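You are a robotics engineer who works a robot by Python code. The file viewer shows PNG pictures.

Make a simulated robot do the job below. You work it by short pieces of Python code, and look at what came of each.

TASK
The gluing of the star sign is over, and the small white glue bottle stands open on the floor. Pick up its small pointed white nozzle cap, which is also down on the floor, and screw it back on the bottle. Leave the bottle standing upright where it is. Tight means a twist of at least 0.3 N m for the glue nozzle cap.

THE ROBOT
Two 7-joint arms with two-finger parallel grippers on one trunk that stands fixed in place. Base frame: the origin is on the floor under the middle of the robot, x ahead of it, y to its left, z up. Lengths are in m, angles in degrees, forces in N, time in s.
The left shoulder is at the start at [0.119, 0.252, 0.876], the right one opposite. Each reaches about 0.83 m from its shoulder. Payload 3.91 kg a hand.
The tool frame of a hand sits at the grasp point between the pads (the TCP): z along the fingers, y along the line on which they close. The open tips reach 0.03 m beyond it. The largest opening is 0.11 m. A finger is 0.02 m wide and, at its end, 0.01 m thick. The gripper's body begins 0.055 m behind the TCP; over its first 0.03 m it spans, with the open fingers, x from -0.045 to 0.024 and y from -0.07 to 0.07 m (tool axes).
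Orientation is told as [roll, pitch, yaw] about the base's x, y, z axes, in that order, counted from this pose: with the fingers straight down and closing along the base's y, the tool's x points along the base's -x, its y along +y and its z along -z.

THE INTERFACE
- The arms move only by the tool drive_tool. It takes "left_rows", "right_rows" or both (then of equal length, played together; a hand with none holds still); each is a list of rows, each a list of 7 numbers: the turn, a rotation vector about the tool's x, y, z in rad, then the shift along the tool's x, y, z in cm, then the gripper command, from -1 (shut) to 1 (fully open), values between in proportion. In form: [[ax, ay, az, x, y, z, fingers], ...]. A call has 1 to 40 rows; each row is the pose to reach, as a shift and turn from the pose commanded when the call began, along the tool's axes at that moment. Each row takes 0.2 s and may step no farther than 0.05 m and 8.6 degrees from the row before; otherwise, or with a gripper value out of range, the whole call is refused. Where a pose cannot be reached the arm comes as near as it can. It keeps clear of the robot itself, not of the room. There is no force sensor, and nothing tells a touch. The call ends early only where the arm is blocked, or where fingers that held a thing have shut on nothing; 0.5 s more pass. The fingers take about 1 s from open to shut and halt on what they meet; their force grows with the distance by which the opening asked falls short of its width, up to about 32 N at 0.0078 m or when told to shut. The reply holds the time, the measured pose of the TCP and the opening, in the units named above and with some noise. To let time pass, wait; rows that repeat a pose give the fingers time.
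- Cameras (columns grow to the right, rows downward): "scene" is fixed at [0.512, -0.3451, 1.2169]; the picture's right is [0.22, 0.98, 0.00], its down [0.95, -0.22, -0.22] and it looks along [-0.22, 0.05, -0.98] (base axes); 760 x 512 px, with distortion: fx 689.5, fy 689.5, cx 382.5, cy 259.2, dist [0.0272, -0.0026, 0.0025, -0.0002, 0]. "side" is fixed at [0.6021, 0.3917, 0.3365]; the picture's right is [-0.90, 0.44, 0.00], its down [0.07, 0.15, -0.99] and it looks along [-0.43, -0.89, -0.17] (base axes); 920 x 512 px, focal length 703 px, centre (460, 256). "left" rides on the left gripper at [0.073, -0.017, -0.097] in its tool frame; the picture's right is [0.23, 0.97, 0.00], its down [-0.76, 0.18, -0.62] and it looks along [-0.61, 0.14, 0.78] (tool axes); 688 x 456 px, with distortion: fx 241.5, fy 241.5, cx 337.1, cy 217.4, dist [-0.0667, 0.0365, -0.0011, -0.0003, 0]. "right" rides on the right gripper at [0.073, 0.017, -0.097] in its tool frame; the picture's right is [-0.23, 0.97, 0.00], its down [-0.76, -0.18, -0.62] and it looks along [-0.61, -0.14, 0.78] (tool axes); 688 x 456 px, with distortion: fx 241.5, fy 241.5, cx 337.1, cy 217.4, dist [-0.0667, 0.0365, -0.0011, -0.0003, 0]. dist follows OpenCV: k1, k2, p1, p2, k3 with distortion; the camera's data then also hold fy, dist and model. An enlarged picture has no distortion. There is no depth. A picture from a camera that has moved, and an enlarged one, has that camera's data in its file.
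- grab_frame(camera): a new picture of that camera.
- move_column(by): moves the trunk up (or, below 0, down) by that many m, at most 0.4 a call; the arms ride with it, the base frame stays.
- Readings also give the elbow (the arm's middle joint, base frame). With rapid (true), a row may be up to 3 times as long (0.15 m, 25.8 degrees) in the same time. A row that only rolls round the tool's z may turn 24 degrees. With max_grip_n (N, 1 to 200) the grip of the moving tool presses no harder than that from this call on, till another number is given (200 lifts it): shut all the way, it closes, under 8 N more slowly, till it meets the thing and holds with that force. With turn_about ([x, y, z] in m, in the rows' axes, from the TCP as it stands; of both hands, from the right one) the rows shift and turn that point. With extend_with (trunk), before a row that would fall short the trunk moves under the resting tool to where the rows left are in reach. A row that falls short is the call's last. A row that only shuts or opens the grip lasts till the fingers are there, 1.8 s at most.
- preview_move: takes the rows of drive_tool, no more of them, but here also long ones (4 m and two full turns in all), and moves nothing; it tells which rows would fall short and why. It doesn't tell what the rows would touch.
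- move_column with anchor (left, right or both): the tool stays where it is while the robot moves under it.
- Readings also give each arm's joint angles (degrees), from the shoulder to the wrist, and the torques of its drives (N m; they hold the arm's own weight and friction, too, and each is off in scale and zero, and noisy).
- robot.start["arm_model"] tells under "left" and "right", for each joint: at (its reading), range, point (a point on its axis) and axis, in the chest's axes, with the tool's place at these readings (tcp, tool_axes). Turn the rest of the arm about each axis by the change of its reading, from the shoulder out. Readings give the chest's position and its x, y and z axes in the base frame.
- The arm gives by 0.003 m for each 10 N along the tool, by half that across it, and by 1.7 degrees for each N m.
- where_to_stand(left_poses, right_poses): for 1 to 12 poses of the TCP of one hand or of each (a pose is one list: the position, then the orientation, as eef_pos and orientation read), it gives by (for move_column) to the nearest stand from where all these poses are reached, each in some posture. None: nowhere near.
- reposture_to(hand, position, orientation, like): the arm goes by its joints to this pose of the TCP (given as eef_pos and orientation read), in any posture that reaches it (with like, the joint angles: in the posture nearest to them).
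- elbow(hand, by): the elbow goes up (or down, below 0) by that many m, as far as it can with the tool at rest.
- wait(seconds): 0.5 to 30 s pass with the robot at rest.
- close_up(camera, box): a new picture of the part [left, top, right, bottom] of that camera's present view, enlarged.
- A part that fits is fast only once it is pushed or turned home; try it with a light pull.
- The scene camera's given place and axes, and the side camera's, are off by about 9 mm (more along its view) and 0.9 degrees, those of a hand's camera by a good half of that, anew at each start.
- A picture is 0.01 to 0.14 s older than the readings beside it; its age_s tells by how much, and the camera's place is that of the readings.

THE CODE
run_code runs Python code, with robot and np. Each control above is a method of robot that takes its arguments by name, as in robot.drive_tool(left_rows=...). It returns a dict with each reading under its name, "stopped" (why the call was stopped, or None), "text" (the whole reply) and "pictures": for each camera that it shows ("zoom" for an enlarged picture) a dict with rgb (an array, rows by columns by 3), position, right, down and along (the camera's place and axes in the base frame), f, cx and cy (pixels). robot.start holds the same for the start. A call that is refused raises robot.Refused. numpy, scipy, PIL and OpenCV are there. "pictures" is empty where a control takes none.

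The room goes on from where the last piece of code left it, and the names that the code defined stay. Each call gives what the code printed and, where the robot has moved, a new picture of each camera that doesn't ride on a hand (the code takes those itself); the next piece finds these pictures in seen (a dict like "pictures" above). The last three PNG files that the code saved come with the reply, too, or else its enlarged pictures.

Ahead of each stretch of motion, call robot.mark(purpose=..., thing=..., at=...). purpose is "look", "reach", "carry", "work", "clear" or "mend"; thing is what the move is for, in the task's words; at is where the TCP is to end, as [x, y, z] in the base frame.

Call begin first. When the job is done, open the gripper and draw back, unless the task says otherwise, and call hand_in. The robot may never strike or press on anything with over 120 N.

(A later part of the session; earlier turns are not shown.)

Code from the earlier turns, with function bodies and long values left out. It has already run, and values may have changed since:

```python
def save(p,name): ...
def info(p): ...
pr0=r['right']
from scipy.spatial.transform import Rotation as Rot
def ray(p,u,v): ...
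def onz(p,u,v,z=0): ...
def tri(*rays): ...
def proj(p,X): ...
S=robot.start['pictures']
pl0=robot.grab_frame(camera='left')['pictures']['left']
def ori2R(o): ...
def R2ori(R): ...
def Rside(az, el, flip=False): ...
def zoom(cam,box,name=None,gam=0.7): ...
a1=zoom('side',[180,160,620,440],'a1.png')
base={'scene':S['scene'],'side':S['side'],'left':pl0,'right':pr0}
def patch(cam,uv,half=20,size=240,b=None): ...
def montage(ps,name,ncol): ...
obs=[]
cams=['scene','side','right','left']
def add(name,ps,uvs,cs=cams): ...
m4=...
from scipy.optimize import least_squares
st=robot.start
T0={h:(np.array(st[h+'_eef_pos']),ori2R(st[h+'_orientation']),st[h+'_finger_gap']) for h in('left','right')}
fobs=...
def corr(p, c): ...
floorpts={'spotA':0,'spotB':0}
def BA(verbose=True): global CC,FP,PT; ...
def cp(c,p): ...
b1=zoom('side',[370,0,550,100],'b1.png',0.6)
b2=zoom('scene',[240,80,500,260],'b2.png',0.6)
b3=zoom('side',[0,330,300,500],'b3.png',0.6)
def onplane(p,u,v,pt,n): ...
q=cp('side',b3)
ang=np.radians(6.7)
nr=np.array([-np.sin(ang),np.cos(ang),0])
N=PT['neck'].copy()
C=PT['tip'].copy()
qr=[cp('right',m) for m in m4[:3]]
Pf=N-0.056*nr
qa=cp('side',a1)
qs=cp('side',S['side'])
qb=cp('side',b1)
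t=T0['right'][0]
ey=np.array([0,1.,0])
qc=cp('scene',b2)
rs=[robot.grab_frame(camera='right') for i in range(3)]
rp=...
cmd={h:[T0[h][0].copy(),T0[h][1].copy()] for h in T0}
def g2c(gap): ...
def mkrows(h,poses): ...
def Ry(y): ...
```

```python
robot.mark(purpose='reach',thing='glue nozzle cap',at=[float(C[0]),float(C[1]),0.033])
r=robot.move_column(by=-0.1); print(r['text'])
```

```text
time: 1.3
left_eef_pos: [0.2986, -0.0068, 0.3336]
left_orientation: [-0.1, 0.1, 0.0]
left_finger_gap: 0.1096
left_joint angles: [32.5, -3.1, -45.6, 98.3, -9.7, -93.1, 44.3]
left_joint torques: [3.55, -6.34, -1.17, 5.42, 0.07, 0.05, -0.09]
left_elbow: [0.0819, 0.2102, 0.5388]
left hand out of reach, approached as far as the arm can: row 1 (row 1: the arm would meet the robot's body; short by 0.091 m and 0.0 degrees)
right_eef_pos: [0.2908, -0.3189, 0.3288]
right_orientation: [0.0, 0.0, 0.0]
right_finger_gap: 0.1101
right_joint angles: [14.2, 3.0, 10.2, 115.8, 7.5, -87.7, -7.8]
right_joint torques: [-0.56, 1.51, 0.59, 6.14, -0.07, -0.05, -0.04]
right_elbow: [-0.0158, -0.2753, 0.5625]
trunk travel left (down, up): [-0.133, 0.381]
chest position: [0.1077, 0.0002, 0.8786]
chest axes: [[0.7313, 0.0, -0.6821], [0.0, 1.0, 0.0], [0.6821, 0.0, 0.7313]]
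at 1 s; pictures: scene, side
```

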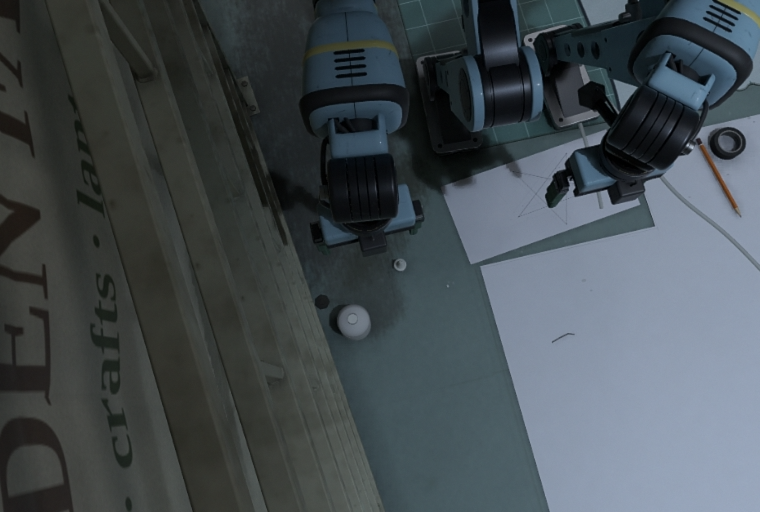

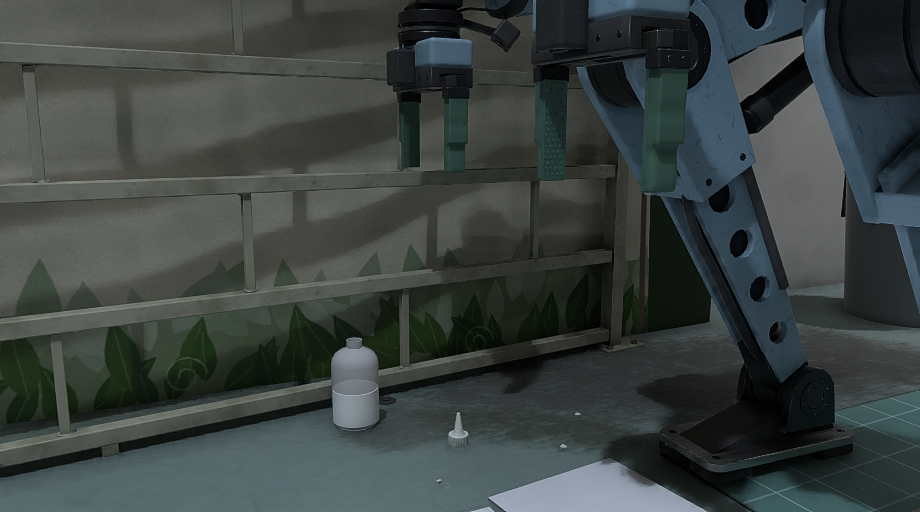

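```python
def sync(r):
    for h in cmd: cmd[h]=[np.array(r[h+'_eef_pos']),ori2R(r[h+'_orientation'])]
sync(r)
from scipy.spatial.transform import Slerp
def sm(t): return t*t*(3-2*t)
def line(h,p1,R1,n,g0,g1=None,start=None):
    p0,Ra=start or cmd[h]; g1=g0 if g1 is None else g1
    rv=Rot.from_matrix(Ra.T@R1).as_rotvec()
    return [(p0+(np.array(p1)-p0)*sm(i/n),Ra@Rot.from_rotvec(rv*sm(i/n)).as_matrix(),g0+(g1-g0)*i/n) for i in range(1,n+1)]
log=[]
def go(right=None,left=None,preview=False,quiet=False,**kw):
    a={}
    if right: a['right_rows']=mkrows('right',right)
    if left: a['left_rows']=mkrows('left',left)
    if preview: 
        t=robot.preview_move(**a)['text']; print(t); return t
    r=robot.drive_tool(**a,**kw); log.append(r)
    if right: cmd['right']=[np.array(right[-1][0]),right[-1][1]]
    if left: cmd['left']=[np.array(left[-1][0]),left[-1][1]]
    if not quiet or r['stopped']: print(r['text'], '\nstopped:',r['stopped'])
    return r
Lp=line('left',[0.35,0.2,0.37],Ry(0),9,1)
Rp=line('right',[C[0],C[1],0.19],Ry(35),9,1,g2c(0.045))
go(Rp,Lp,preview=True)
```

```text
every row is in reach
at 1 s; pictures: scene, side
```

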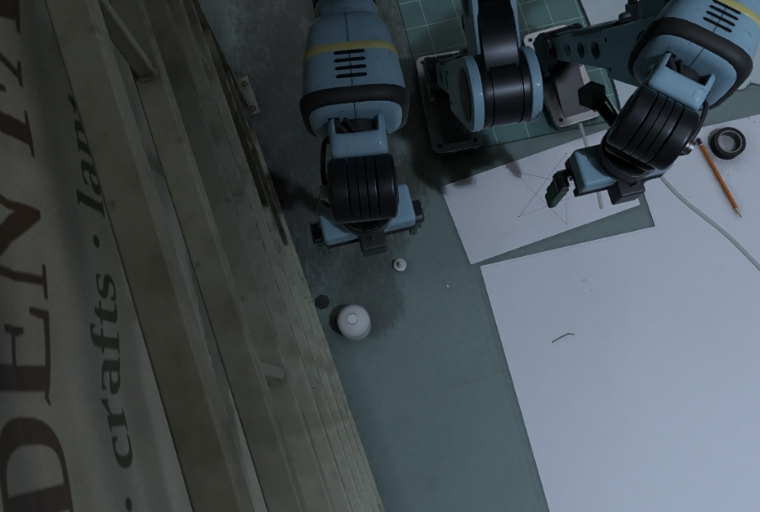

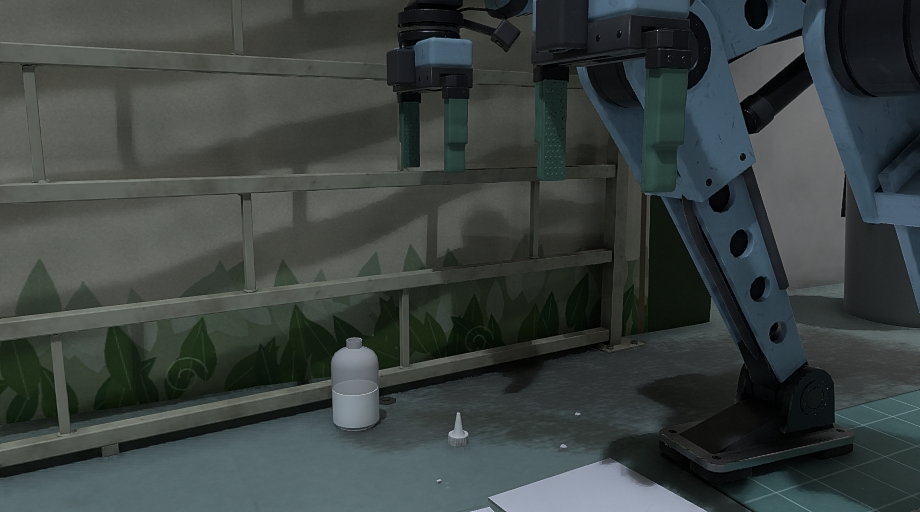

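```python
r=go(Rp,Lp)
if not r['stopped']:
    r=robot.move_column(by=-0.09); print(r['text']); sync(r)
pr1=robot.grab_frame(camera='right')['pictures']['right']; save(pr1,'r1.png'); print(info(pr1))
```

```text
time: 3.6
left_eef_pos: [0.3508, 0.2001, 0.371]
left_orientation: [-0.2, 0.1, 0.0]
left_finger_gap: 0.1096
left_joint angles: [30.4, 18.9, -24.1, 117.3, 11.7, -97.6, 29.7]
left_joint torques: [5.98, 1.14, 1.09, 5.36, -0.06, -0.03, 0.01]
left_elbow: [0.0799, 0.3494, 0.5504]
right_eef_pos: [0.2804, -0.2718, 0.1896]
right_orientation: [0.0, 0.0, 35.1]
right_finger_gap: 0.0449
right_joint angles: [20.5, 8.9, -7.0, 85.2, 6.3, -61.8, -28.1]
right_joint torques: [0.79, 0.91, 0.27, 5.15, -0.01, 0.02, -0.06]
right_elbow: [0.0227, -0.2998, 0.5484]
left joints allow a turn about the tool's z of: [280.0, -80.0]
right joints allow a turn about the tool's z of: [60.0, -260.0]
trunk travel left (down, up): [-0.133, 0.381]
chest position: [0.1077, 0.0002, 0.8786]
chest axes: [[0.7313, 0.0, -0.6821], [0.0, 1.0, 0.0], [0.6821, 0.0, 0.7313]] 
stopped: None
time: 5.2
left_eef_pos: [0.3506, 0.1989, 0.2813]
left_orientation: [-0.1, 0.2, 0.0]
left_finger_gap: 0.1096
left_joint angles: [28.1, 14.4, -19.9, 121.5, 6.4, -98.6, 24.5]
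left_joint torques: [3.89, 0.53, 0.42, 5.01, -0.07, 0.08, -0.01]
left_elbow: [0.0694, 0.3229, 0.4567]
right_eef_pos: [0.2783, -0.2724, 0.101]
right_orientation: [0.0, -0.1, 35.0]
right_finger_gap: 0.0449
right_joint angles: [21.4, 16.0, -14.5, 89.2, 8.7, -60.1, -19.2]
right_joint torques: [-0.37, 2.0, 0.51, 4.87, 0.02, 0.0, -0.09]
right_elbow: [0.0327, -0.3352, 0.4707]
trunk travel left (down, up): [-0.043, 0.471]
chest position: [0.1347, -0.0001, 0.7863]
chest axes: [[0.6779, 0.0, -0.7351], [0.0, 1.0, 0.0], [0.7351, 0.0, 0.6779]]
{'position': array([ 0.2085, -0.3022,  0.1969]), 'right': array([-0.3721,  0.9282,  0.0004]), 'down': array([0.7249, 0.2903, 0.6247]), 'along': array([ 0.5797,  0.2327, -0.7809]), 'f': 241.5, 'cx': 337.1, 'cy': 217.4, 'fy': 241.5, 'dist': array([-0.0667,  0.0365, -0.0011, -0.0003,  0.    ]), 'model': 'radial', 'age_s': 0.105}
at 5 s; pictures: scene, side, r1.png
```

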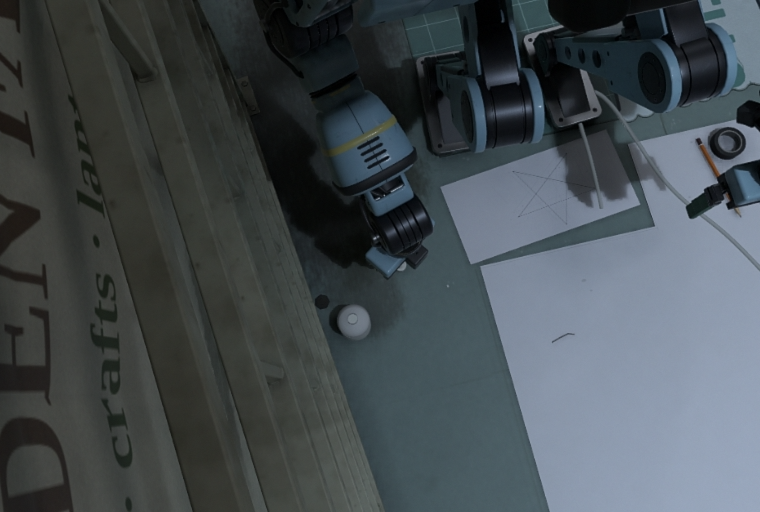

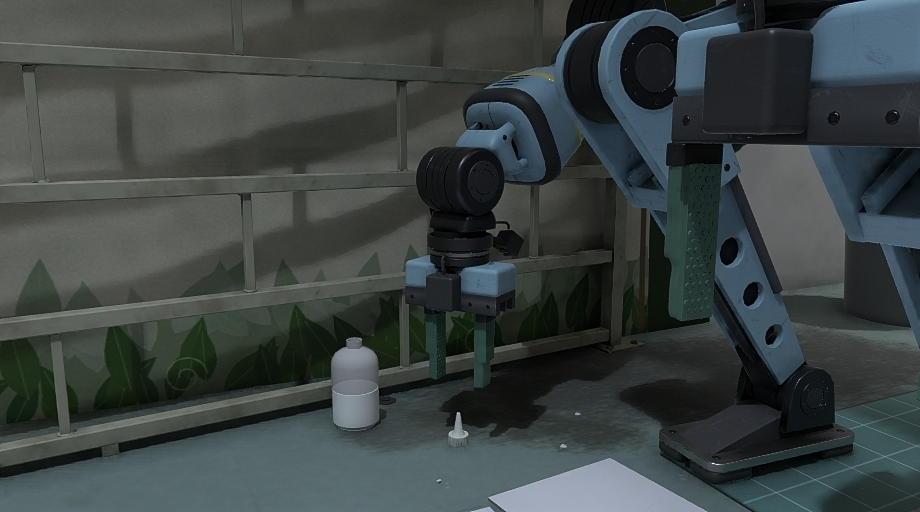

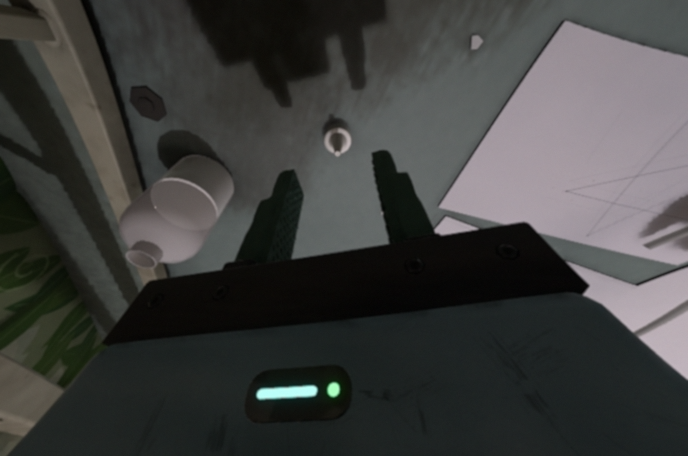

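```python
for i in range(4):
    g=robot.grab_frame(camera='right'); p=g['pictures']['right']; print(p['position'],p['along'])
print(g.keys())
base['right']=pr1; base['side']=seen['side']; base['scene']=seen['scene']
m5=montage([patch('right',(338,146),size=320),patch('right',(141,258),size=320),patch('right',(146,102),size=320),
            patch('right',(441,210),size=320),patch('right',(566,22),size=320),patch('right',(294,182),size=320),
            patch('right',(378,165),size=320),patch('side',(437,375),size=320),patch('side',(482,383),size=320)],'m5.png',3)
d1=zoom('side',[330,60,700,266],'d1.png',0.6)
```

```text
[ 0.2085 -0.3022  0.1969] [ 0.5797  0.2327 -0.7809]
[ 0.2085 -0.3022  0.1969] [ 0.5797  0.2327 -0.7809]
[ 0.2085 -0.3022  0.1969] [ 0.5797  0.2327 -0.7809]
[ 0.2085 -0.3022  0.1969] [ 0.5797  0.2327 -0.7809]
dict_keys(['stopped', 'text', 'taken', 'pictures'])
at 5 s; pictures: m5.png, d1.png
```

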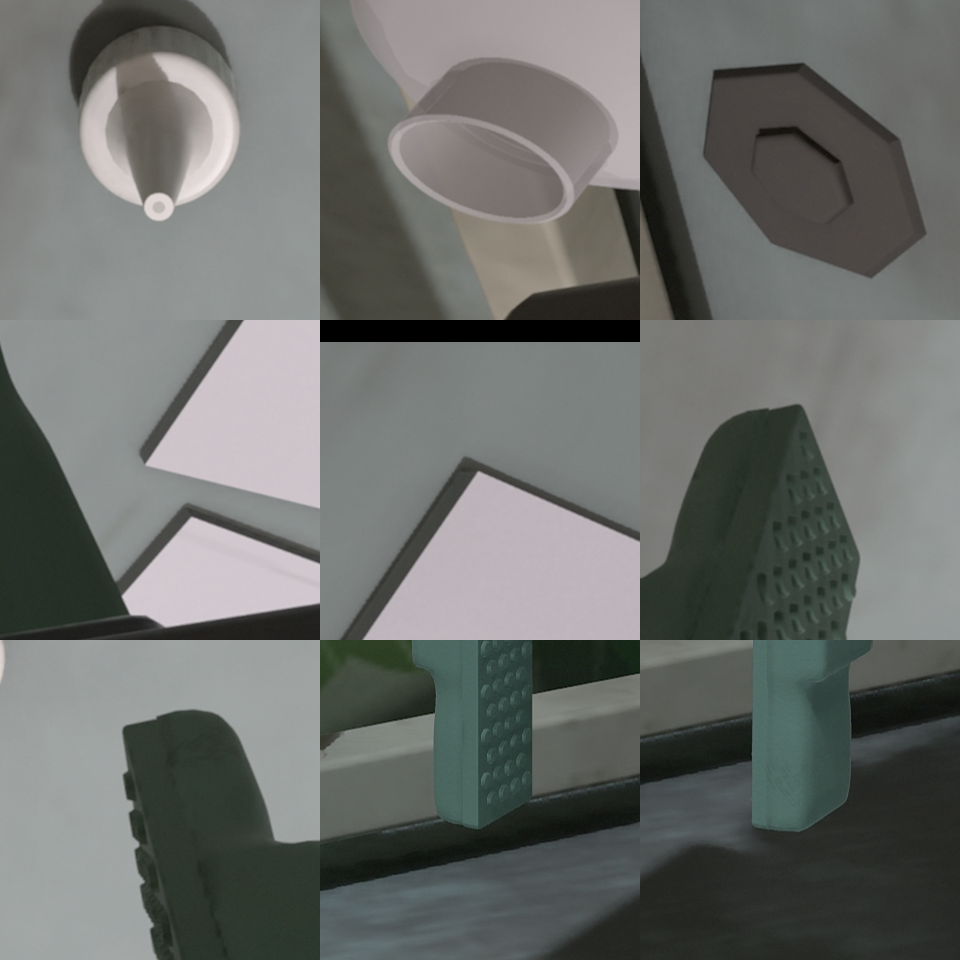

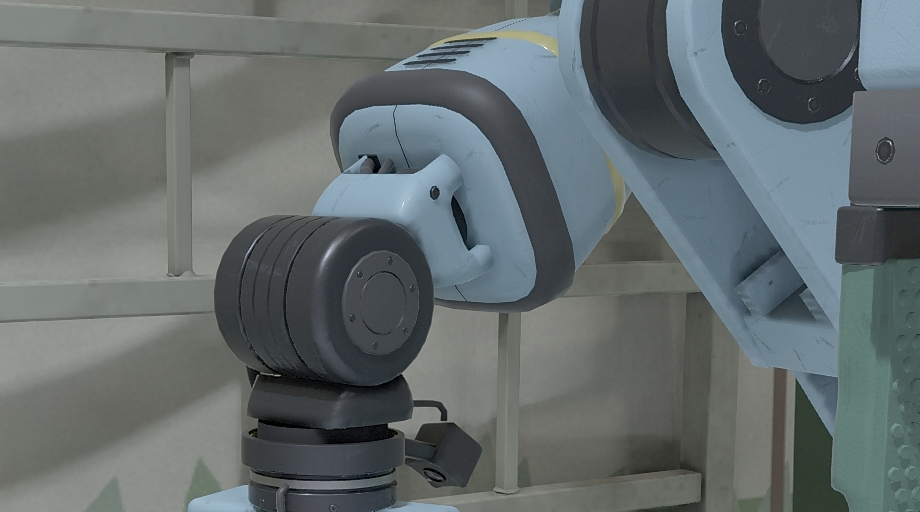

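```python
AM=robot.start['arm_model']
def FK(h,qd,chest):
    m=AM[h]; dq=np.radians(np.array(qd)-m['at']); R=np.eye(3); t=np.zeros(3); pts=[];axs=[];Rs=[]
    cpos,cA=chest
    for i in range(7):
        p=np.array(m['point'][i]);a=np.array(m['axis'][i]);a/=np.linalg.norm(a)
        pts.append(cpos+cA@(R@p+t));axs.append(cA@R@a)
        Ri=Rot.from_rotvec(a*dq[i]).as_matrix(); t=R@(p-Ri@p)+t; R=R@Ri
    return cpos+cA@(R@np.array(m['tcp'])+t), cA@R@np.array(m['tool_axes']).T, np.array(pts), np.array(axs)
def chest(r): return np.array(r['chest position']),np.array(r['chest axes']).T
def camT(p,R): return p['position']-R@np.array([.073,.017,-.097])
for rr in (st,log[0],r):
    t,R,pts,_=FK('right',rr['right_joint angles'],chest(rr)); print(t,R2ori(R),pts[3],rr['right_eef_pos'],rr['right_elbow'])
T1=(np.array(r['right_eef_pos']),ori2R(r['right_orientation']),r['right_finger_gap'])
# stations: every hand picture and finger sighting gets the small pose error of its station
stn={'r0':(camT(pr0,T0['right'][1]),)+T0['right'][1:],'l0':(pl0['position']-T0['left'][1]@np.array([.073,-.017,-.097]),)+T0['left'][1:],'r1':(camT(pr1,T1[1]),)+T1[1:]}
O=[(c,n,p,u,v,{'right':'r0','left':'l0'}.get(c)) for c,n,p,u,v in obs]
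FO=[(c,p,uv,'r0' if T is T0['right'] else 'l0',sx,sy) for c,p,uv,T,sx,sy in fobs]
for n,i,uv in [('tip',0,(158.5,207)),('neck',1,(481,169)),('bolt',2,(800,177)),('pc1',3,(145,464)),('pc2',3,(192,517)),('pc3',4,(478,471))]: O.append(('right',n,m5[i],*uv,'r1'))
FO+=[('right',m5[5],(802,402),'r1',1,-1),('right',m5[5],(861,558),'r1',-1,-1),('right',m5[6],(121,726),'r1',1,1),
     ('side',m5[7],(479,830),'r1',-1,-1),('side',m5[7],(532,802),'r1',1,-1),('side',m5[8],(752,828),'r1',-1,1)]
def BA(verbose=True):
    global CC,PT,FP,SE
    names=sorted({o[1] for o in O}); sn=list(stn); ns=len(sn)
    X0=[tri(*[ray(o[2],o[3],o[4]) for o in O if o[1]==n])[0] for n in names]
    x0=np.r_[np.zeros(24),0.01,0.03,0,np.zeros(6*ns),np.ravel(X0)]; k0=27+6*ns
    def res(x):
        Cc=dict(zip(cams,x[:24].reshape(4,6)));w,tz,dy=x[24:27];P=dict(zip(names,x[k0:].reshape(-1,3)));E=dict(zip(sn,x[27:k0].reshape(-1,6)));r=[]
        ER={s:Rot.from_rotvec(E[s][:3]).as_matrix() for s in sn}
        def mv(s,X): return stn[s][0]+ER[s]@(X-stn[s][0])+E[s][3:]
        for c,n,p,u,v,s in O:
            o,d=ray(corr(p,Cc[c]),u,v)
            if s: o,d=mv(s,o),ER[s]@d
            r+=list(np.cross(P[n]-o,d)/0.0003)
        for c,p,uv,s,sx,sy in FO:
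            t,R,g=stn[s];o,d=ray(corr(p,Cc[c]),*uv);X=t+R@np.array([sx*w,sy*(g/2+dy),tz])
            if c in('side','scene'): X=mv(s,X)
            r+=list(np.cross(X-o,d)/0.0003)
        for c in cams:
            k=1 if c in('scene','side') else .55
            r+=list(Cc[c][:3]/np.radians(0.6*k))+list(Cc[c][3:]/(np.array([.006,.006,.009])*k))
        for s in sn: r+=list(E[s][:3]/np.radians(0.2))+list(E[s][3:]/0.0012)
        r+=[(w-.01)/.001,(tz-.03)/.001,dy/.001]
        for n,z in floorpts.items(): r.append((P[n][2]-z)/.0003)
        r.append((P['pc1'][2]-P['pc3'][2])/.0002)
        return np.array(r)
    s=least_squares(res,x0,x_scale=0.001);x=s.x
    CC=dict(zip(cams,x[:24].reshape(4,6)));PT=dict(zip(names,x[k0:].reshape(-1,3)));FP=x[24:27];SE=dict(zip(sn,x[27:k0].reshape(-1,6)))
    for c in cams: print(c,np.degrees(CC[c][:3]),CC[c][3:])
    print(FP)
    for k in sn: print(k,np.degrees(SE[k][:3]),SE[k][3:],'tcp',stn[k][0]+SE[k][3:])
    for n in ('neck','tip','post1','post2','post3'): print(n,PT[n])
    n=len(O)+len(FO); print(np.round(np.linalg.norm(s.fun[:3*n].reshape(-1,3),axis=1)*0.3,2))
BA()
```

```text
[ 0.2896 -0.3205  0.3384] [-0.0369 -0.0859  0.1046] [-0.0133 -0.2755  0.57  ] [0.2892, -0.3217, 0.3384] [-0.0107, -0.2759, 0.5727]
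[ 0.279  -0.2714  0.1878] [ 0.0724 -0.0585 35.0289] [ 0.0237 -0.2996  0.5493] [0.2804, -0.2718, 0.1896] [0.0227, -0.2998, 0.5484]
[ 0.2774 -0.272   0.1008] [ 0.0119 -0.094  35.019 ] [ 0.0336 -0.3366  0.4693] [0.2783, -0.2724, 0.101] [0.0327, -0.3352, 0.4707]
scene [-0.8958 -0.4222  0.7119] [-0.0014  0.0011 -0.0011]
side [-0.5019 -0.2897 -0.3015] [ 0.0057 -0.0053  0.0014]
right [-0.2214 -0.0799 -0.2598] [ 0.0012  0.005  -0.0019]
left [ 0.0199 -0.1356 -0.1972] [0.0016 0.0039 0.0024]
[0.0096 0.0297 0.0008]
r0 [-0.0393 -0.042   0.052 ] [-0.0004 -0.0001  0.0011] tcp [ 0.2902 -0.3211  0.3379]
l0 [ 0.0326 -0.0174  0.033 ] [ 0.0009 -0.0012 -0.0008] tcp [ 0.2991 -0.0075  0.343 ]
r1 [-0.0183 -0.0622  0.0032] [-0.0002  0.0013  0.0008] tcp [ 0.2779 -0.2728  0.1008]
neck [ 0.3659 -0.3729  0.1017]
tip [ 0.2798 -0.2711  0.035 ]
post1 [ 0.2746 -0.4446  0.0328]
post2 [ 0.4721 -0.4212  0.1614]
post3 [ 0.2746 -0.4457  0.2915]
[0.19 0.32 0.6  0.   0.03 0.01 0.16 0.04 0.11 0.32 0.08 0.11 0.06 0.03
 0.13 0.35 0.19 0.3  0.07 0.03 0.13 0.1  0.12 0.18 0.13 0.11 0.06 0.17
 0.1  0.2  0.06 0.04 0.04 0.01 0.01 0.03 0.03 0.05 0.05 0.01 0.01 0.23
 0.28 0.15 0.19 0.33 0.15 0.09 0.19 0.54 0.2  0.25 0.03 0.19 0.15 0.06
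 0.22 0.29 0.04 0.12 0.12 0.11 0.17 0.13 0.19 0.34 0.19]
at 5 s; pictures: none, as the robot has not moved
```

```python
N=PT['neck'].copy(); C=PT['tip'].copy()
cmd['right']=[stn['r1'][0]+SE['r1'][3:],Ry(35)]
robot.mark(purpose='reach',thing='glue nozzle cap',at=[float(C[0]),float(C[1]),0.0325])
r=go(line('right',[C[0],C[1],0.0325],Ry(35),7,g2c(0.045),g2c(0.034)))
def look():
    for c in ('right','side'): base[c]=robot.grab_frame(camera=c)['pictures'][c]
look(); pr2=base['right']
e1=zoom('right',[265,140,415,240],'e1.png',0.6); e2=zoom('side',[382,385,535,470],'e2.png',0.6)
print(camT(pr2,Ry(35)),FK('right',r['right_joint angles'],chest(r))[0])
```

```text
time: 6.9
left_eef_pos: [0.3507, 0.1987, 0.2809]
left_orientation: [0.0, 0.2, 0.0]
left_finger_gap: 0.1096
left_joint angles: [28.2, 14.3, -19.9, 121.4, 6.4, -98.5, 24.5]
left_joint torques: [3.03, 1.07, 0.46, 5.12, 0.06, 0.0, -0.02]
left_elbow: [0.0694, 0.3229, 0.4567]
right_eef_pos: [0.2799, -0.2704, 0.0336]
right_orientation: [0.1, 0.0, 35.0]
right_finger_gap: 0.0343
right_joint angles: [29.8, 12.3, -16.4, 67.7, 8.7, -47.6, -21.5]
right_joint torques: [0.21, 1.81, 0.13, 4.49, -0.12, -0.13, -0.03]
right_elbow: [0.0774, -0.316, 0.4541]
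right joints allow a turn about the tool's z of: [80.0, -260.0]
trunk travel left (down, up): [-0.043, 0.471]
chest position: [0.1347, -0.0001, 0.7863]
chest axes: [[0.6779, 0.0, -0.7351], [0.0, 1.0, 0.0], [0.7351, 0.0, 0.6779]] 
stopped: None
[ 0.2807 -0.2706  0.032 ] [ 0.2796 -0.2698  0.0322]
at 7 s; pictures: scene, side, e1.png, e2.png
```

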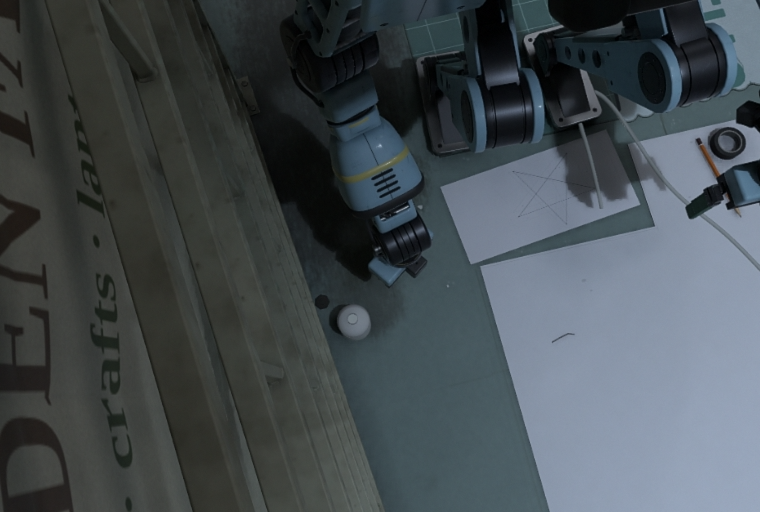

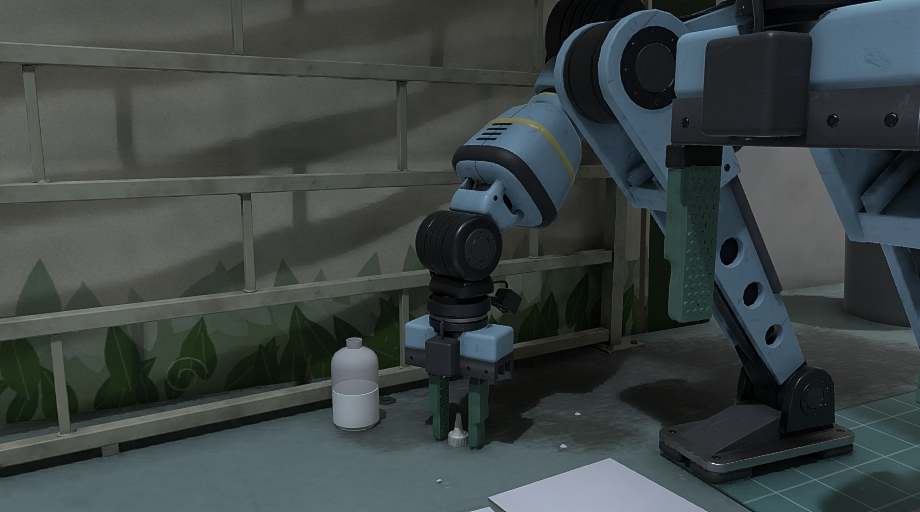

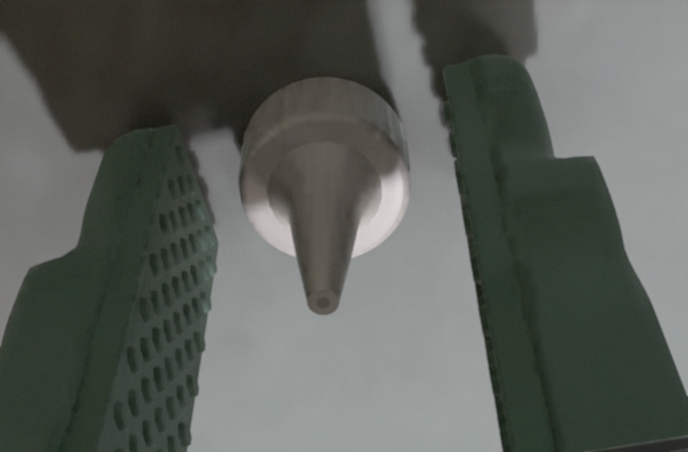

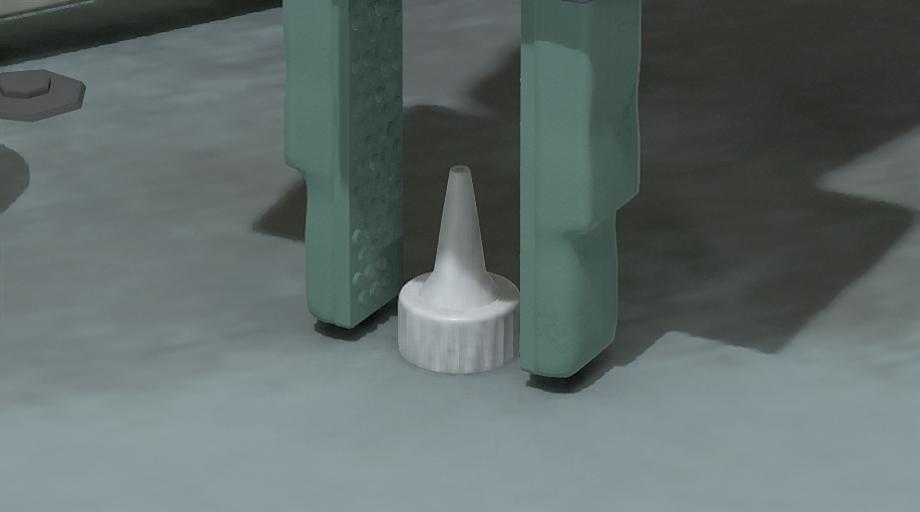

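```python
stn['r2']=(camT(pr2,Ry(35)),Ry(35),r['right_finger_gap'])
O.append(('right','tip',e1,323,302,'r2')); O.append(('side','tip',e2,460,169.5,None))
FO+=[('right',e1,(177,124),'r2',1,-1),('right',e1,(218,240),'r2',-1,-1),('right',e1,(443,66),'r2',1,1),
     ('side',e2,(351,329),'r2',-1,-1),('side',e2,(520,371),'r2',-1,1)]
BA()
t=stn['r2'][0]+SE['r2'][3:]
print('cap tip in tool',Ry(35).T@(PT['tip']-t))
```

```text
scene [-0.9164 -0.3763  0.6893] [-0.0018  0.0011 -0.0008]
side [-0.5437 -0.3091 -0.2799] [ 0.0058 -0.0057  0.0012]
right [-0.2312 -0.0138 -0.2309] [ 0.0009  0.0051 -0.0018]
left [-0.0048 -0.1318 -0.2031] [0.0016 0.0039 0.0024]
[0.0096 0.0296 0.0008]
r0 [-0.0314 -0.0517  0.0565] [-0.0002  0.      0.0009] tcp [ 0.2904 -0.321   0.3377]
l0 [ 0.0541 -0.0324  0.0383] [ 0.0011 -0.001  -0.0009] tcp [ 0.2993 -0.0074  0.3429]
r1 [-0.0207 -0.0598  0.0132] [0.0002 0.0017 0.0006] tcp [ 0.2784 -0.2725  0.1007]
r2 [ 0.0084  0.0067 -0.0032] [-0.0009 -0.0006  0.0006] tcp [ 0.2798 -0.2712  0.0326]
neck [ 0.3664 -0.3725  0.1016]
tip [ 0.2803 -0.2707  0.0349]
post1 [ 0.2751 -0.4442  0.0327]
post2 [ 0.4725 -0.4208  0.1613]
post3 [ 0.2749 -0.4455  0.2913]
[0.2  0.32 0.58 0.03 0.05 0.05 0.18 0.04 0.13 0.33 0.08 0.12 0.07 0.03
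 0.12 0.35 0.19 0.3  0.07 0.04 0.13 0.11 0.12 0.19 0.1  0.12 0.07 0.17
 0.11 0.19 0.05 0.05 0.05 0.01 0.01 0.05 0.05 0.05 0.05 0.01 0.01 0.18
 0.28 0.13 0.15 0.35 0.14 0.1  0.21 0.06 0.1  0.49 0.19 0.25 0.06 0.19
 0.15 0.1  0.32 0.39 0.05 0.14 0.15 0.22 0.3  0.1  0.15 0.34 0.18 0.26
 0.41 0.29 0.06 0.13]
cap tip in tool [-0.0006  0.0001 -0.0023]
at 7 s; pictures: none, as the robot has not moved
```

```python
N=PT['neck'].copy(); C=PT['tip'].copy()
cmd['right'][0]=t.copy()
r=go([([C[0],C[1],0.0324],Ry(35),-1)]*3)
look()
e1=zoom('right',[265,140,415,240],'e1.png',0.6); e2=zoom('side',[382,385,535,470],'e2.png',0.6)
```

```text
time: 7.9
left_eef_pos: [0.3507, 0.1987, 0.2809]
left_orientation: [0.0, 0.2, 0.0]
left_finger_gap: 0.1096
left_joint angles: [28.2, 14.4, -19.9, 121.4, 6.4, -98.5, 24.5]
left_joint torques: [3.34, 0.97, 0.74, 5.23, 0.02, 0.0, 0.01]
left_elbow: [0.0694, 0.3229, 0.4567]
right_eef_pos: [0.2801, -0.2703, 0.0337]
right_orientation: [0.1, 0.0, 35.0]
right_finger_gap: 0.022
right_joint angles: [29.7, 12.3, -16.4, 67.8, 8.7, -47.6, -21.5]
right_joint torques: [0.39, 2.11, 0.34, 4.18, -0.05, -0.09, -0.04]
right_elbow: [0.0767, -0.316, 0.4513]
right joints allow a turn about the tool's z of: [80.0, -260.0]
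trunk travel left (down, up): [-0.043, 0.471]
chest position: [0.1347, -0.0001, 0.7863]
chest axes: [[0.6779, 0.0, -0.7351], [0.0, 1.0, 0.0], [0.7351, 0.0, 0.6779]] 
stopped: None
at 8 s; pictures: scene, side, e1.png, e2.png
```

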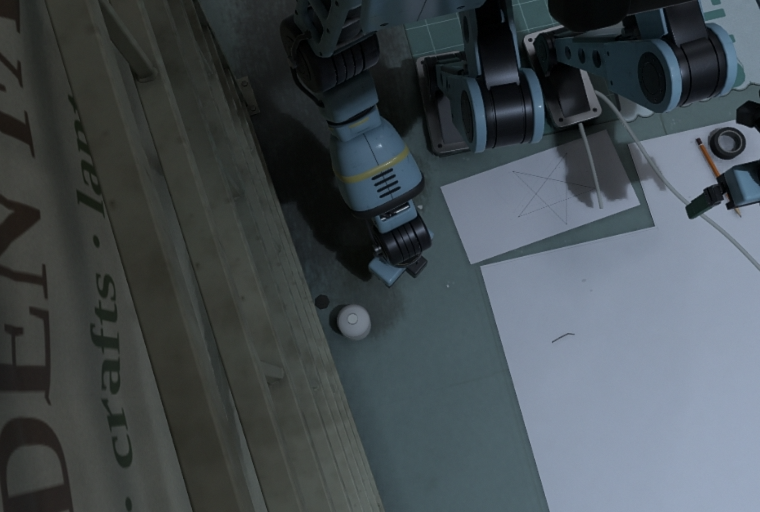

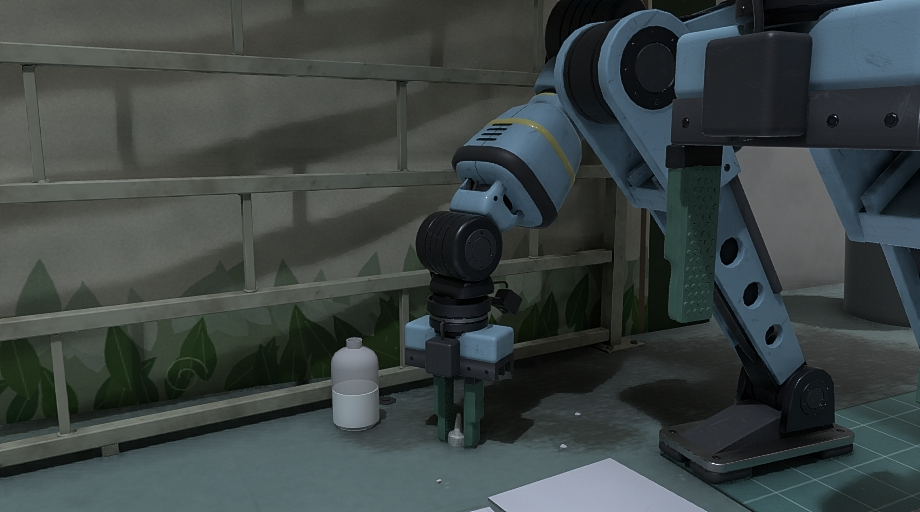

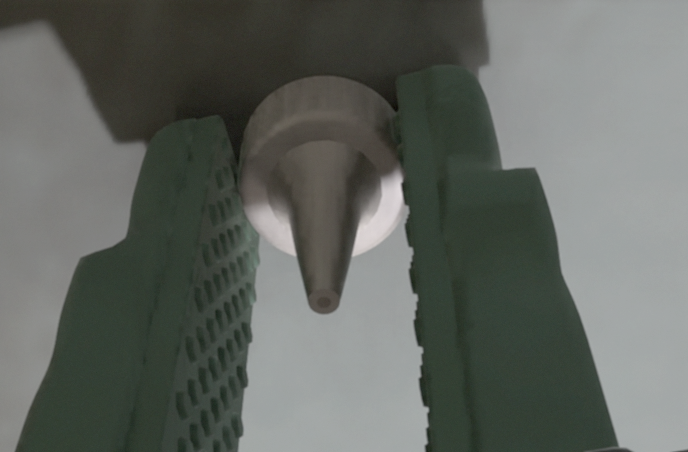

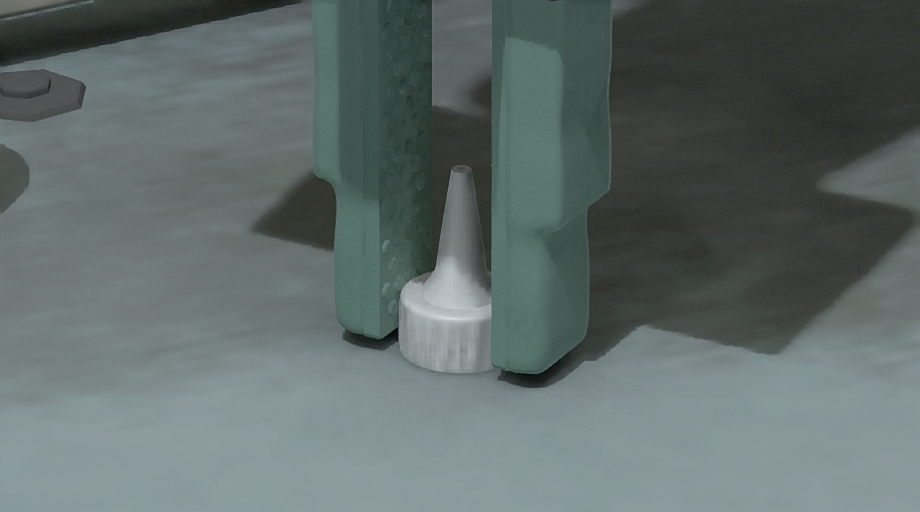

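```python
e1_grip=e1
def bez(P,n,y0,y1,g0,g1=None):
    P=np.array(P,float); g1=g0 if g1 is None else g1; out=[]
    for i in range(1,n+1):
        s=sm(i/n); Q=P.copy()
        while len(Q)>1: Q=Q[:-1]*(1-s)+Q[1:]*s
        out.append((Q[0],Ry(y0+(y1-y0)*s),g0+(g1-g0)*i/n))
    return out
robot.mark(purpose='carry',thing='glue nozzle cap',at=[float(N[0]),float(N[1]),0.127])
W=np.array([N[0]-0.006,N[1]+0.025,0.143])
p0=cmd['right'][0]
r=go(bez([p0,p0+[0,0,0.09],[0.32,-0.30,0.15],W],11,35,10,-1))
def clearance(r):
    t,R,pts,ax=FK('right',r['right_joint angles'],chest(r)); Pf=N-0.055*nr
    w,e=pts[5],pts[3]; d=ax[4]*np.sign(ax[4]@(e-w))
    print('tcp',t,'forearm az',np.degrees(np.arctan2(-d[1],-d[0])).round(1),'dist to railing: wrist',((w-Pf)@nr).round(4),'forearm',((w+0.09*d-Pf)@nr).round(4),'elbow',((e-Pf)@nr).round(4),'j6 axis',ax[5])
clearance(r)
look(); pr3=base['right']
e1=zoom('right',[235,130,415,250],'e1.png',0.6); e2=zoom('side',[295,285,448,370],'e2.png',0.6)
```

```text
time: 10.5
left_eef_pos: [0.3507, 0.1987, 0.2809]
left_orientation: [0.0, 0.2, 0.0]
left_finger_gap: 0.1096
left_joint angles: [28.2, 14.3, -19.9, 121.4, 6.4, -98.5, 24.5]
left_joint torques: [3.37, 0.94, 0.72, 5.23, 0.02, -0.02, -0.02]
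left_elbow: [0.0694, 0.3229, 0.4567]
right_eef_pos: [0.36, -0.3455, 0.1434]
right_orientation: [-0.1, 0.1, 10.1]
right_finger_gap: 0.022
right_joint angles: [29.4, 16.4, -1.7, 89.6, 15.8, -71.3, -8.4]
right_joint torques: [1.65, 4.99, 1.68, 6.02, -0.13, -0.18, -0.01]
right_elbow: [0.0776, -0.3446, 0.4594]
right joints allow a turn about the tool's z of: [80.0, -260.0]
trunk travel left (down, up): [-0.043, 0.471]
chest position: [0.1347, -0.0001, 0.7863]
chest axes: [[0.6779, 0.0, -0.7351], [0.0, 1.0, 0.0], [0.7351, 0.0, 0.6779]] 
stopped: None
tcp [ 0.36   -0.3459  0.1421] forearm az 1.6 dist to railing: wrist 0.0825 forearm 0.0901 elbow 0.1158 j6 axis [ 0.0286 -0.9996  0.0016]
at 11 s; pictures: scene, side, e1.png, e2.png
```

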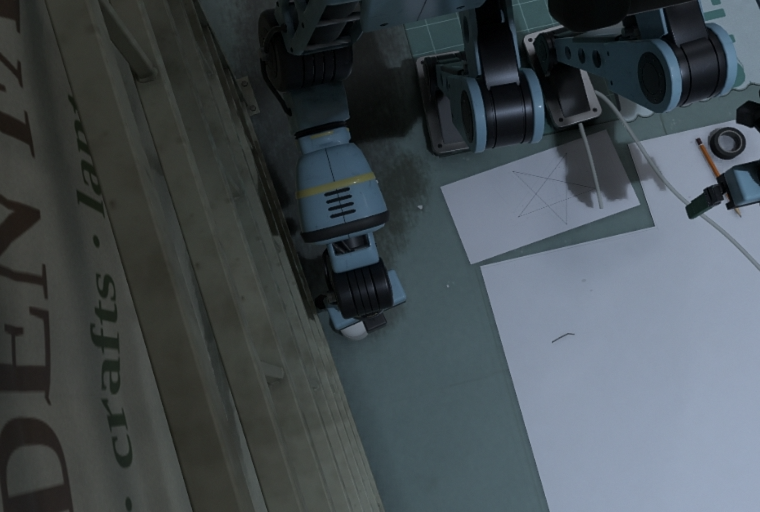

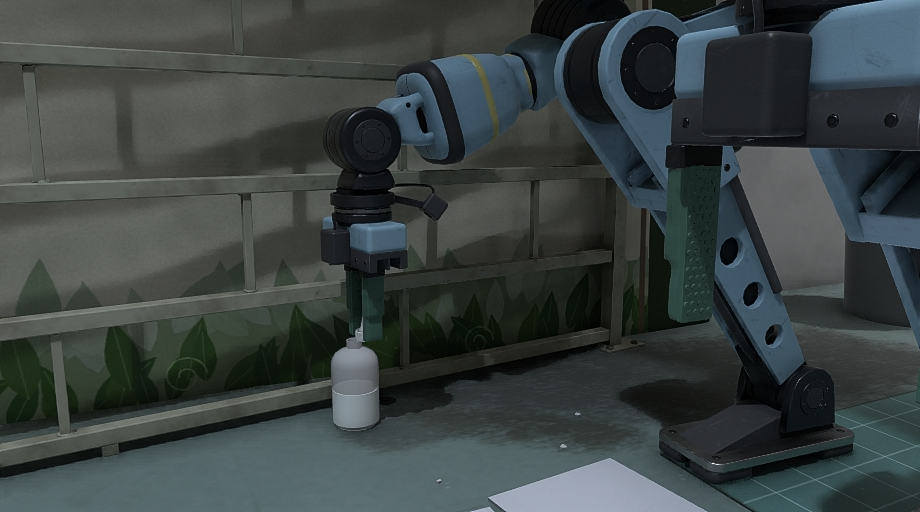

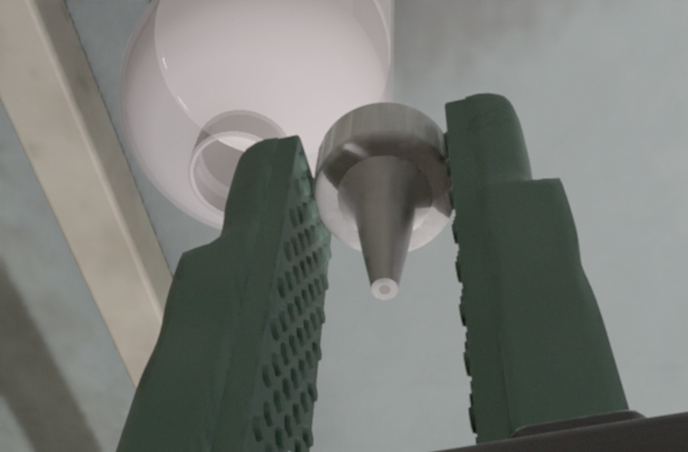

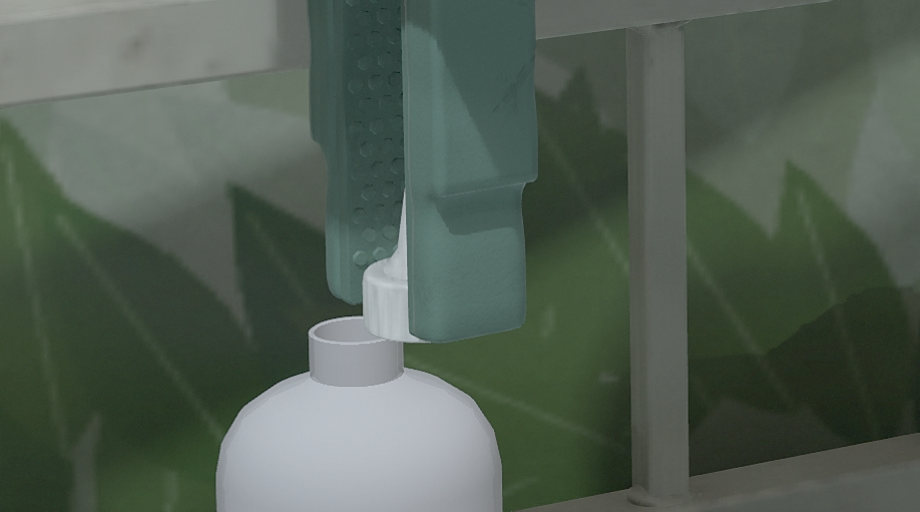

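```python
def Jac(h,q,ch):
    t,R,pts,ax=FK(h,q,ch); return t,R,np.vstack([np.cross(ax,t-pts).T,ax.T]),pts,ax
def ikstep(h,q,ch,p,Rt,w=np.ones(7)):
    q=np.array(q,float)
    for it in range(20):
        t,R,J,_,_=Jac(h,q,ch); e=np.r_[p-t,Rot.from_matrix(Rt@R.T).as_rotvec()]
        if np.linalg.norm(e)<1e-6: break
        q+=np.degrees(w*(np.linalg.pinv(J*w)@e))
    return q
def simmove(h,qa,qb,ch,n=10):
    ta,Ra=FK(h,qa,ch)[:2];tb,Rb=FK(h,qb,ch)[:2];q=qa
    for p,R,g in line(h,tb,Rb,n,0,start=(ta,Ra)): q=ikstep(h,q,ch,p,R)
    print(np.round(q,1),qb)
simmove('right',[14.2,3.0,10.2,115.8,7.5,-87.7,-7.8],log[0]['right_joint angles'],chest(log[0]))
simmove('left',[32.5,-3.1,-45.6,98.3,-9.7,-93.1,44.3],log[0]['left_joint angles'],chest(log[0]))
simmove('right',[21.4,16.0,-14.5,89.2,8.7,-60.1,-19.2],log[1]['right_joint angles'],chest(r))
simmove('right',log[2]['right_joint angles'],log[3]['right_joint angles'],chest(r))
# null-space sweep
q=np.array(r['right_joint angles']);ch=chest(r);t0,Rr=FK('right',q,ch)[:2]
for i in range(10):
    t,R,J,pts,ax=Jac('right',q,ch); n=np.linalg.svd(J)[2][-1]; n*=-np.sign(n[1])
    print(np.round(q,1),pts[3],end=' '); 
    q2=ikstep('right',q,ch,np.r_[N[:2],0.127],Ry(10)); clearance({**r,'right_joint angles':q2})
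    q=ikstep('right',q+6*n,ch,t0,Rr)
```

```text
[ 20.5   8.6  -6.6  85.2   6.1 -61.8 -28.5] [20.5, 8.9, -7.0, 85.2, 6.3, -61.8, -28.1]
[ 30.5  19.  -24.2 117.3  11.8 -97.6  29.9] [30.4, 18.9, -24.1, 117.3, 11.7, -97.6, 29.7]
[ 29.8  12.3 -16.3  67.7   8.7 -47.6 -21.6] [29.8, 12.3, -16.4, 67.7, 8.7, -47.6, -21.5]
[ 29.4  16.6  -2.   89.6  16.  -71.2  -8.1] [29.4, 16.4, -1.7, 89.6, 15.8, -71.3, -8.4]
[ 29.4  16.4  -1.7  89.6  15.8 -71.3  -8.4] [ 0.0785 -0.3452  0.4584] tcp [ 0.3664 -0.3725  0.127 ] forearm az -1.6 dist to railing: wrist 0.055 forearm 0.0671 elbow 0.1041 j6 axis [-0.0279 -0.9996  0.    ]
[ 29.4  13.4   1.6  89.6  13.8 -72.1 -11.7] [ 0.0772 -0.3298  0.4545] tcp [ 0.3664 -0.3725  0.127 ] forearm az -4.7 dist to railing: wrist 0.055 forearm 0.0717 elbow 0.1182 j6 axis [-0.0826 -0.9966  0.    ]
[ 29.6  10.3   4.9  89.6  11.7 -72.9 -15.1] [ 0.0771 -0.3142  0.4511] tcp [ 0.3664 -0.3725  0.127 ] forearm az -7.9 dist to railing: wrist 0.055 forearm 0.0763 elbow 0.1324 j6 axis [-0.1374 -0.9905  0.    ]
[ 29.9   7.3   8.1  89.6   9.6 -73.5 -18.5] [ 0.078  -0.2985  0.4482] tcp [ 0.3664 -0.3725  0.127 ] forearm az -11.1 dist to railing: wrist 0.055 forearm 0.0809 elbow 0.1465 j6 axis [-0.192  -0.9814  0.    ]
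[ 30.4   4.3  11.4  89.6   7.5 -74.  -21.8] [ 0.0802 -0.2828  0.4459] tcp [ 0.3664 -0.3725  0.127 ] forearm az -14.3 dist to railing: wrist 0.055 forearm 0.0854 elbow 0.1604 j6 axis [-0.2461 -0.9692  0.    ]
[ 31.1   1.3  14.6  89.6   5.4 -74.3 -25.2] [ 0.0834 -0.2673  0.4442] tcp [ 0.3664 -0.3725  0.127 ] forearm az -17.4 dist to railing: wrist 0.055 forearm 0.0899 elbow 0.1741 j6 axis [-0.2995 -0.9541  0.    ]
[ 32.   -1.6  17.9  89.6   3.2 -74.6 -28.6] [ 0.0877 -0.2521  0.443 ] tcp [ 0.3664 -0.3725  0.127 ] forearm az -20.6 dist to railing: wrist 0.055 forearm 0.0942 elbow 0.1874 j6 axis [-0.3518 -0.9361  0.    ]
[ 33.   -4.4  21.2  89.6   1.1 -74.7 -31.9] [ 0.093  -0.2372  0.4424] tcp [ 0.3664 -0.3725  0.127 ] forearm az -23.8 dist to railing: wrist 0.055 forearm 0.0984 elbow 0.2002 j6 axis [-0.4029 -0.9152  0.    ]
[ 34.1  -7.2  24.6  89.6  -1.1 -74.7 -35.3] [ 0.0992 -0.2229  0.4424] tcp [ 0.3664 -0.3725  0.127 ] forearm az -26.9 dist to railing: wrist 0.055 forearm 0.1024 elbow 0.2125 j6 axis [-0.4524 -0.8918  0.    ]
[ 35.5  -9.8  28.   89.6  -3.2 -74.6 -38.6] [ 0.1064 -0.2091  0.4429] tcp [ 0.3664 -0.3725  0.127 ] forearm az -30.0 dist to railing: wrist 0.055 forearm 0.1063 elbow 0.2242 j6 axis [-0.5002 -0.8659  0.    ]
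at 11 s; pictures: none, as the robot has not moved
```

```python
r=robot.elbow(hand='right',by=-0.012); log.append(r); print(r['text']); clearance(r)
q=np.array(r['right_joint angles']);ch=chest(r)
for y in np.linspace(10,-175,38):
    q=ikstep('right',q,ch,np.r_[N[:2],0.127],Ry(y))
    if y in (10,-80,-175): print(y,q.round(1)); clearance({**r,'right_joint angles':q})
```

```text
time: 11.5
left_eef_pos: [0.3507, 0.1987, 0.2808]
left_orientation: [0.0, 0.2, 0.0]
left_finger_gap: 0.1096
left_joint angles: [28.2, 14.3, -19.9, 121.4, 6.4, -98.5, 24.5]
left_joint torques: [2.97, 1.14, 0.68, 5.36, 0.07, -0.08, -0.03]
left_elbow: [0.0694, 0.3229, 0.4567]
right_eef_pos: [0.3599, -0.345, 0.1434]
right_orientation: [0.0, 0.1, 10.1]
right_finger_gap: 0.022
right_joint angles: [29.8, 8.0, 7.2, 89.7, 10.2, -73.4, -17.6]
right_joint torques: [2.34, 3.67, 0.9, 6.18, -0.12, -0.19, 0.01]
right_elbow: [0.0782, -0.3026, 0.4511]
trunk travel left (down, up): [-0.043, 0.471]
chest position: [0.1347, -0.0, 0.7862]
chest axes: [[0.6779, -0.0001, -0.7352], [0.0, 1.0, -0.0001], [0.7352, 0.0001, 0.6779]]
tcp [ 0.36   -0.3445  0.1423] forearm az -7.5 dist to railing: wrist 0.0835 forearm 0.1046 elbow 0.1587 j6 axis [-0.1304 -0.9915 -0.0002]
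10.0 [ 32.4  10.3   8.6  83.3  12.9 -70.3 -20.3]
tcp [ 0.3664 -0.3725  0.127 ] forearm az -10.3 dist to railing: wrist 0.055 forearm 0.0797 elbow 0.1429 j6 axis [-0.1781 -0.984   0.    ]
-80.0 [ 41.2 -10.8  36.9  83.3  -5.2 -72.   43.7]
tcp [ 0.3664 -0.3725  0.127 ] forearm az -36.3 dist to railing: wrist 0.055 forearm 0.1134 elbow 0.2461 j6 axis [-0.5923 -0.8057  0.    ]
-175.0 [ 58.3 -23.6  67.3  83.3 -20.8 -66.9 115.5]
tcp [ 0.3664 -0.3725  0.127 ] forearm az -59.5 dist to railing: wrist 0.0549 forearm 0.1307 elbow 0.2992 j6 axis [-0.862  -0.5069 -0.    ]
at 12 s; pictures: scene, side
```

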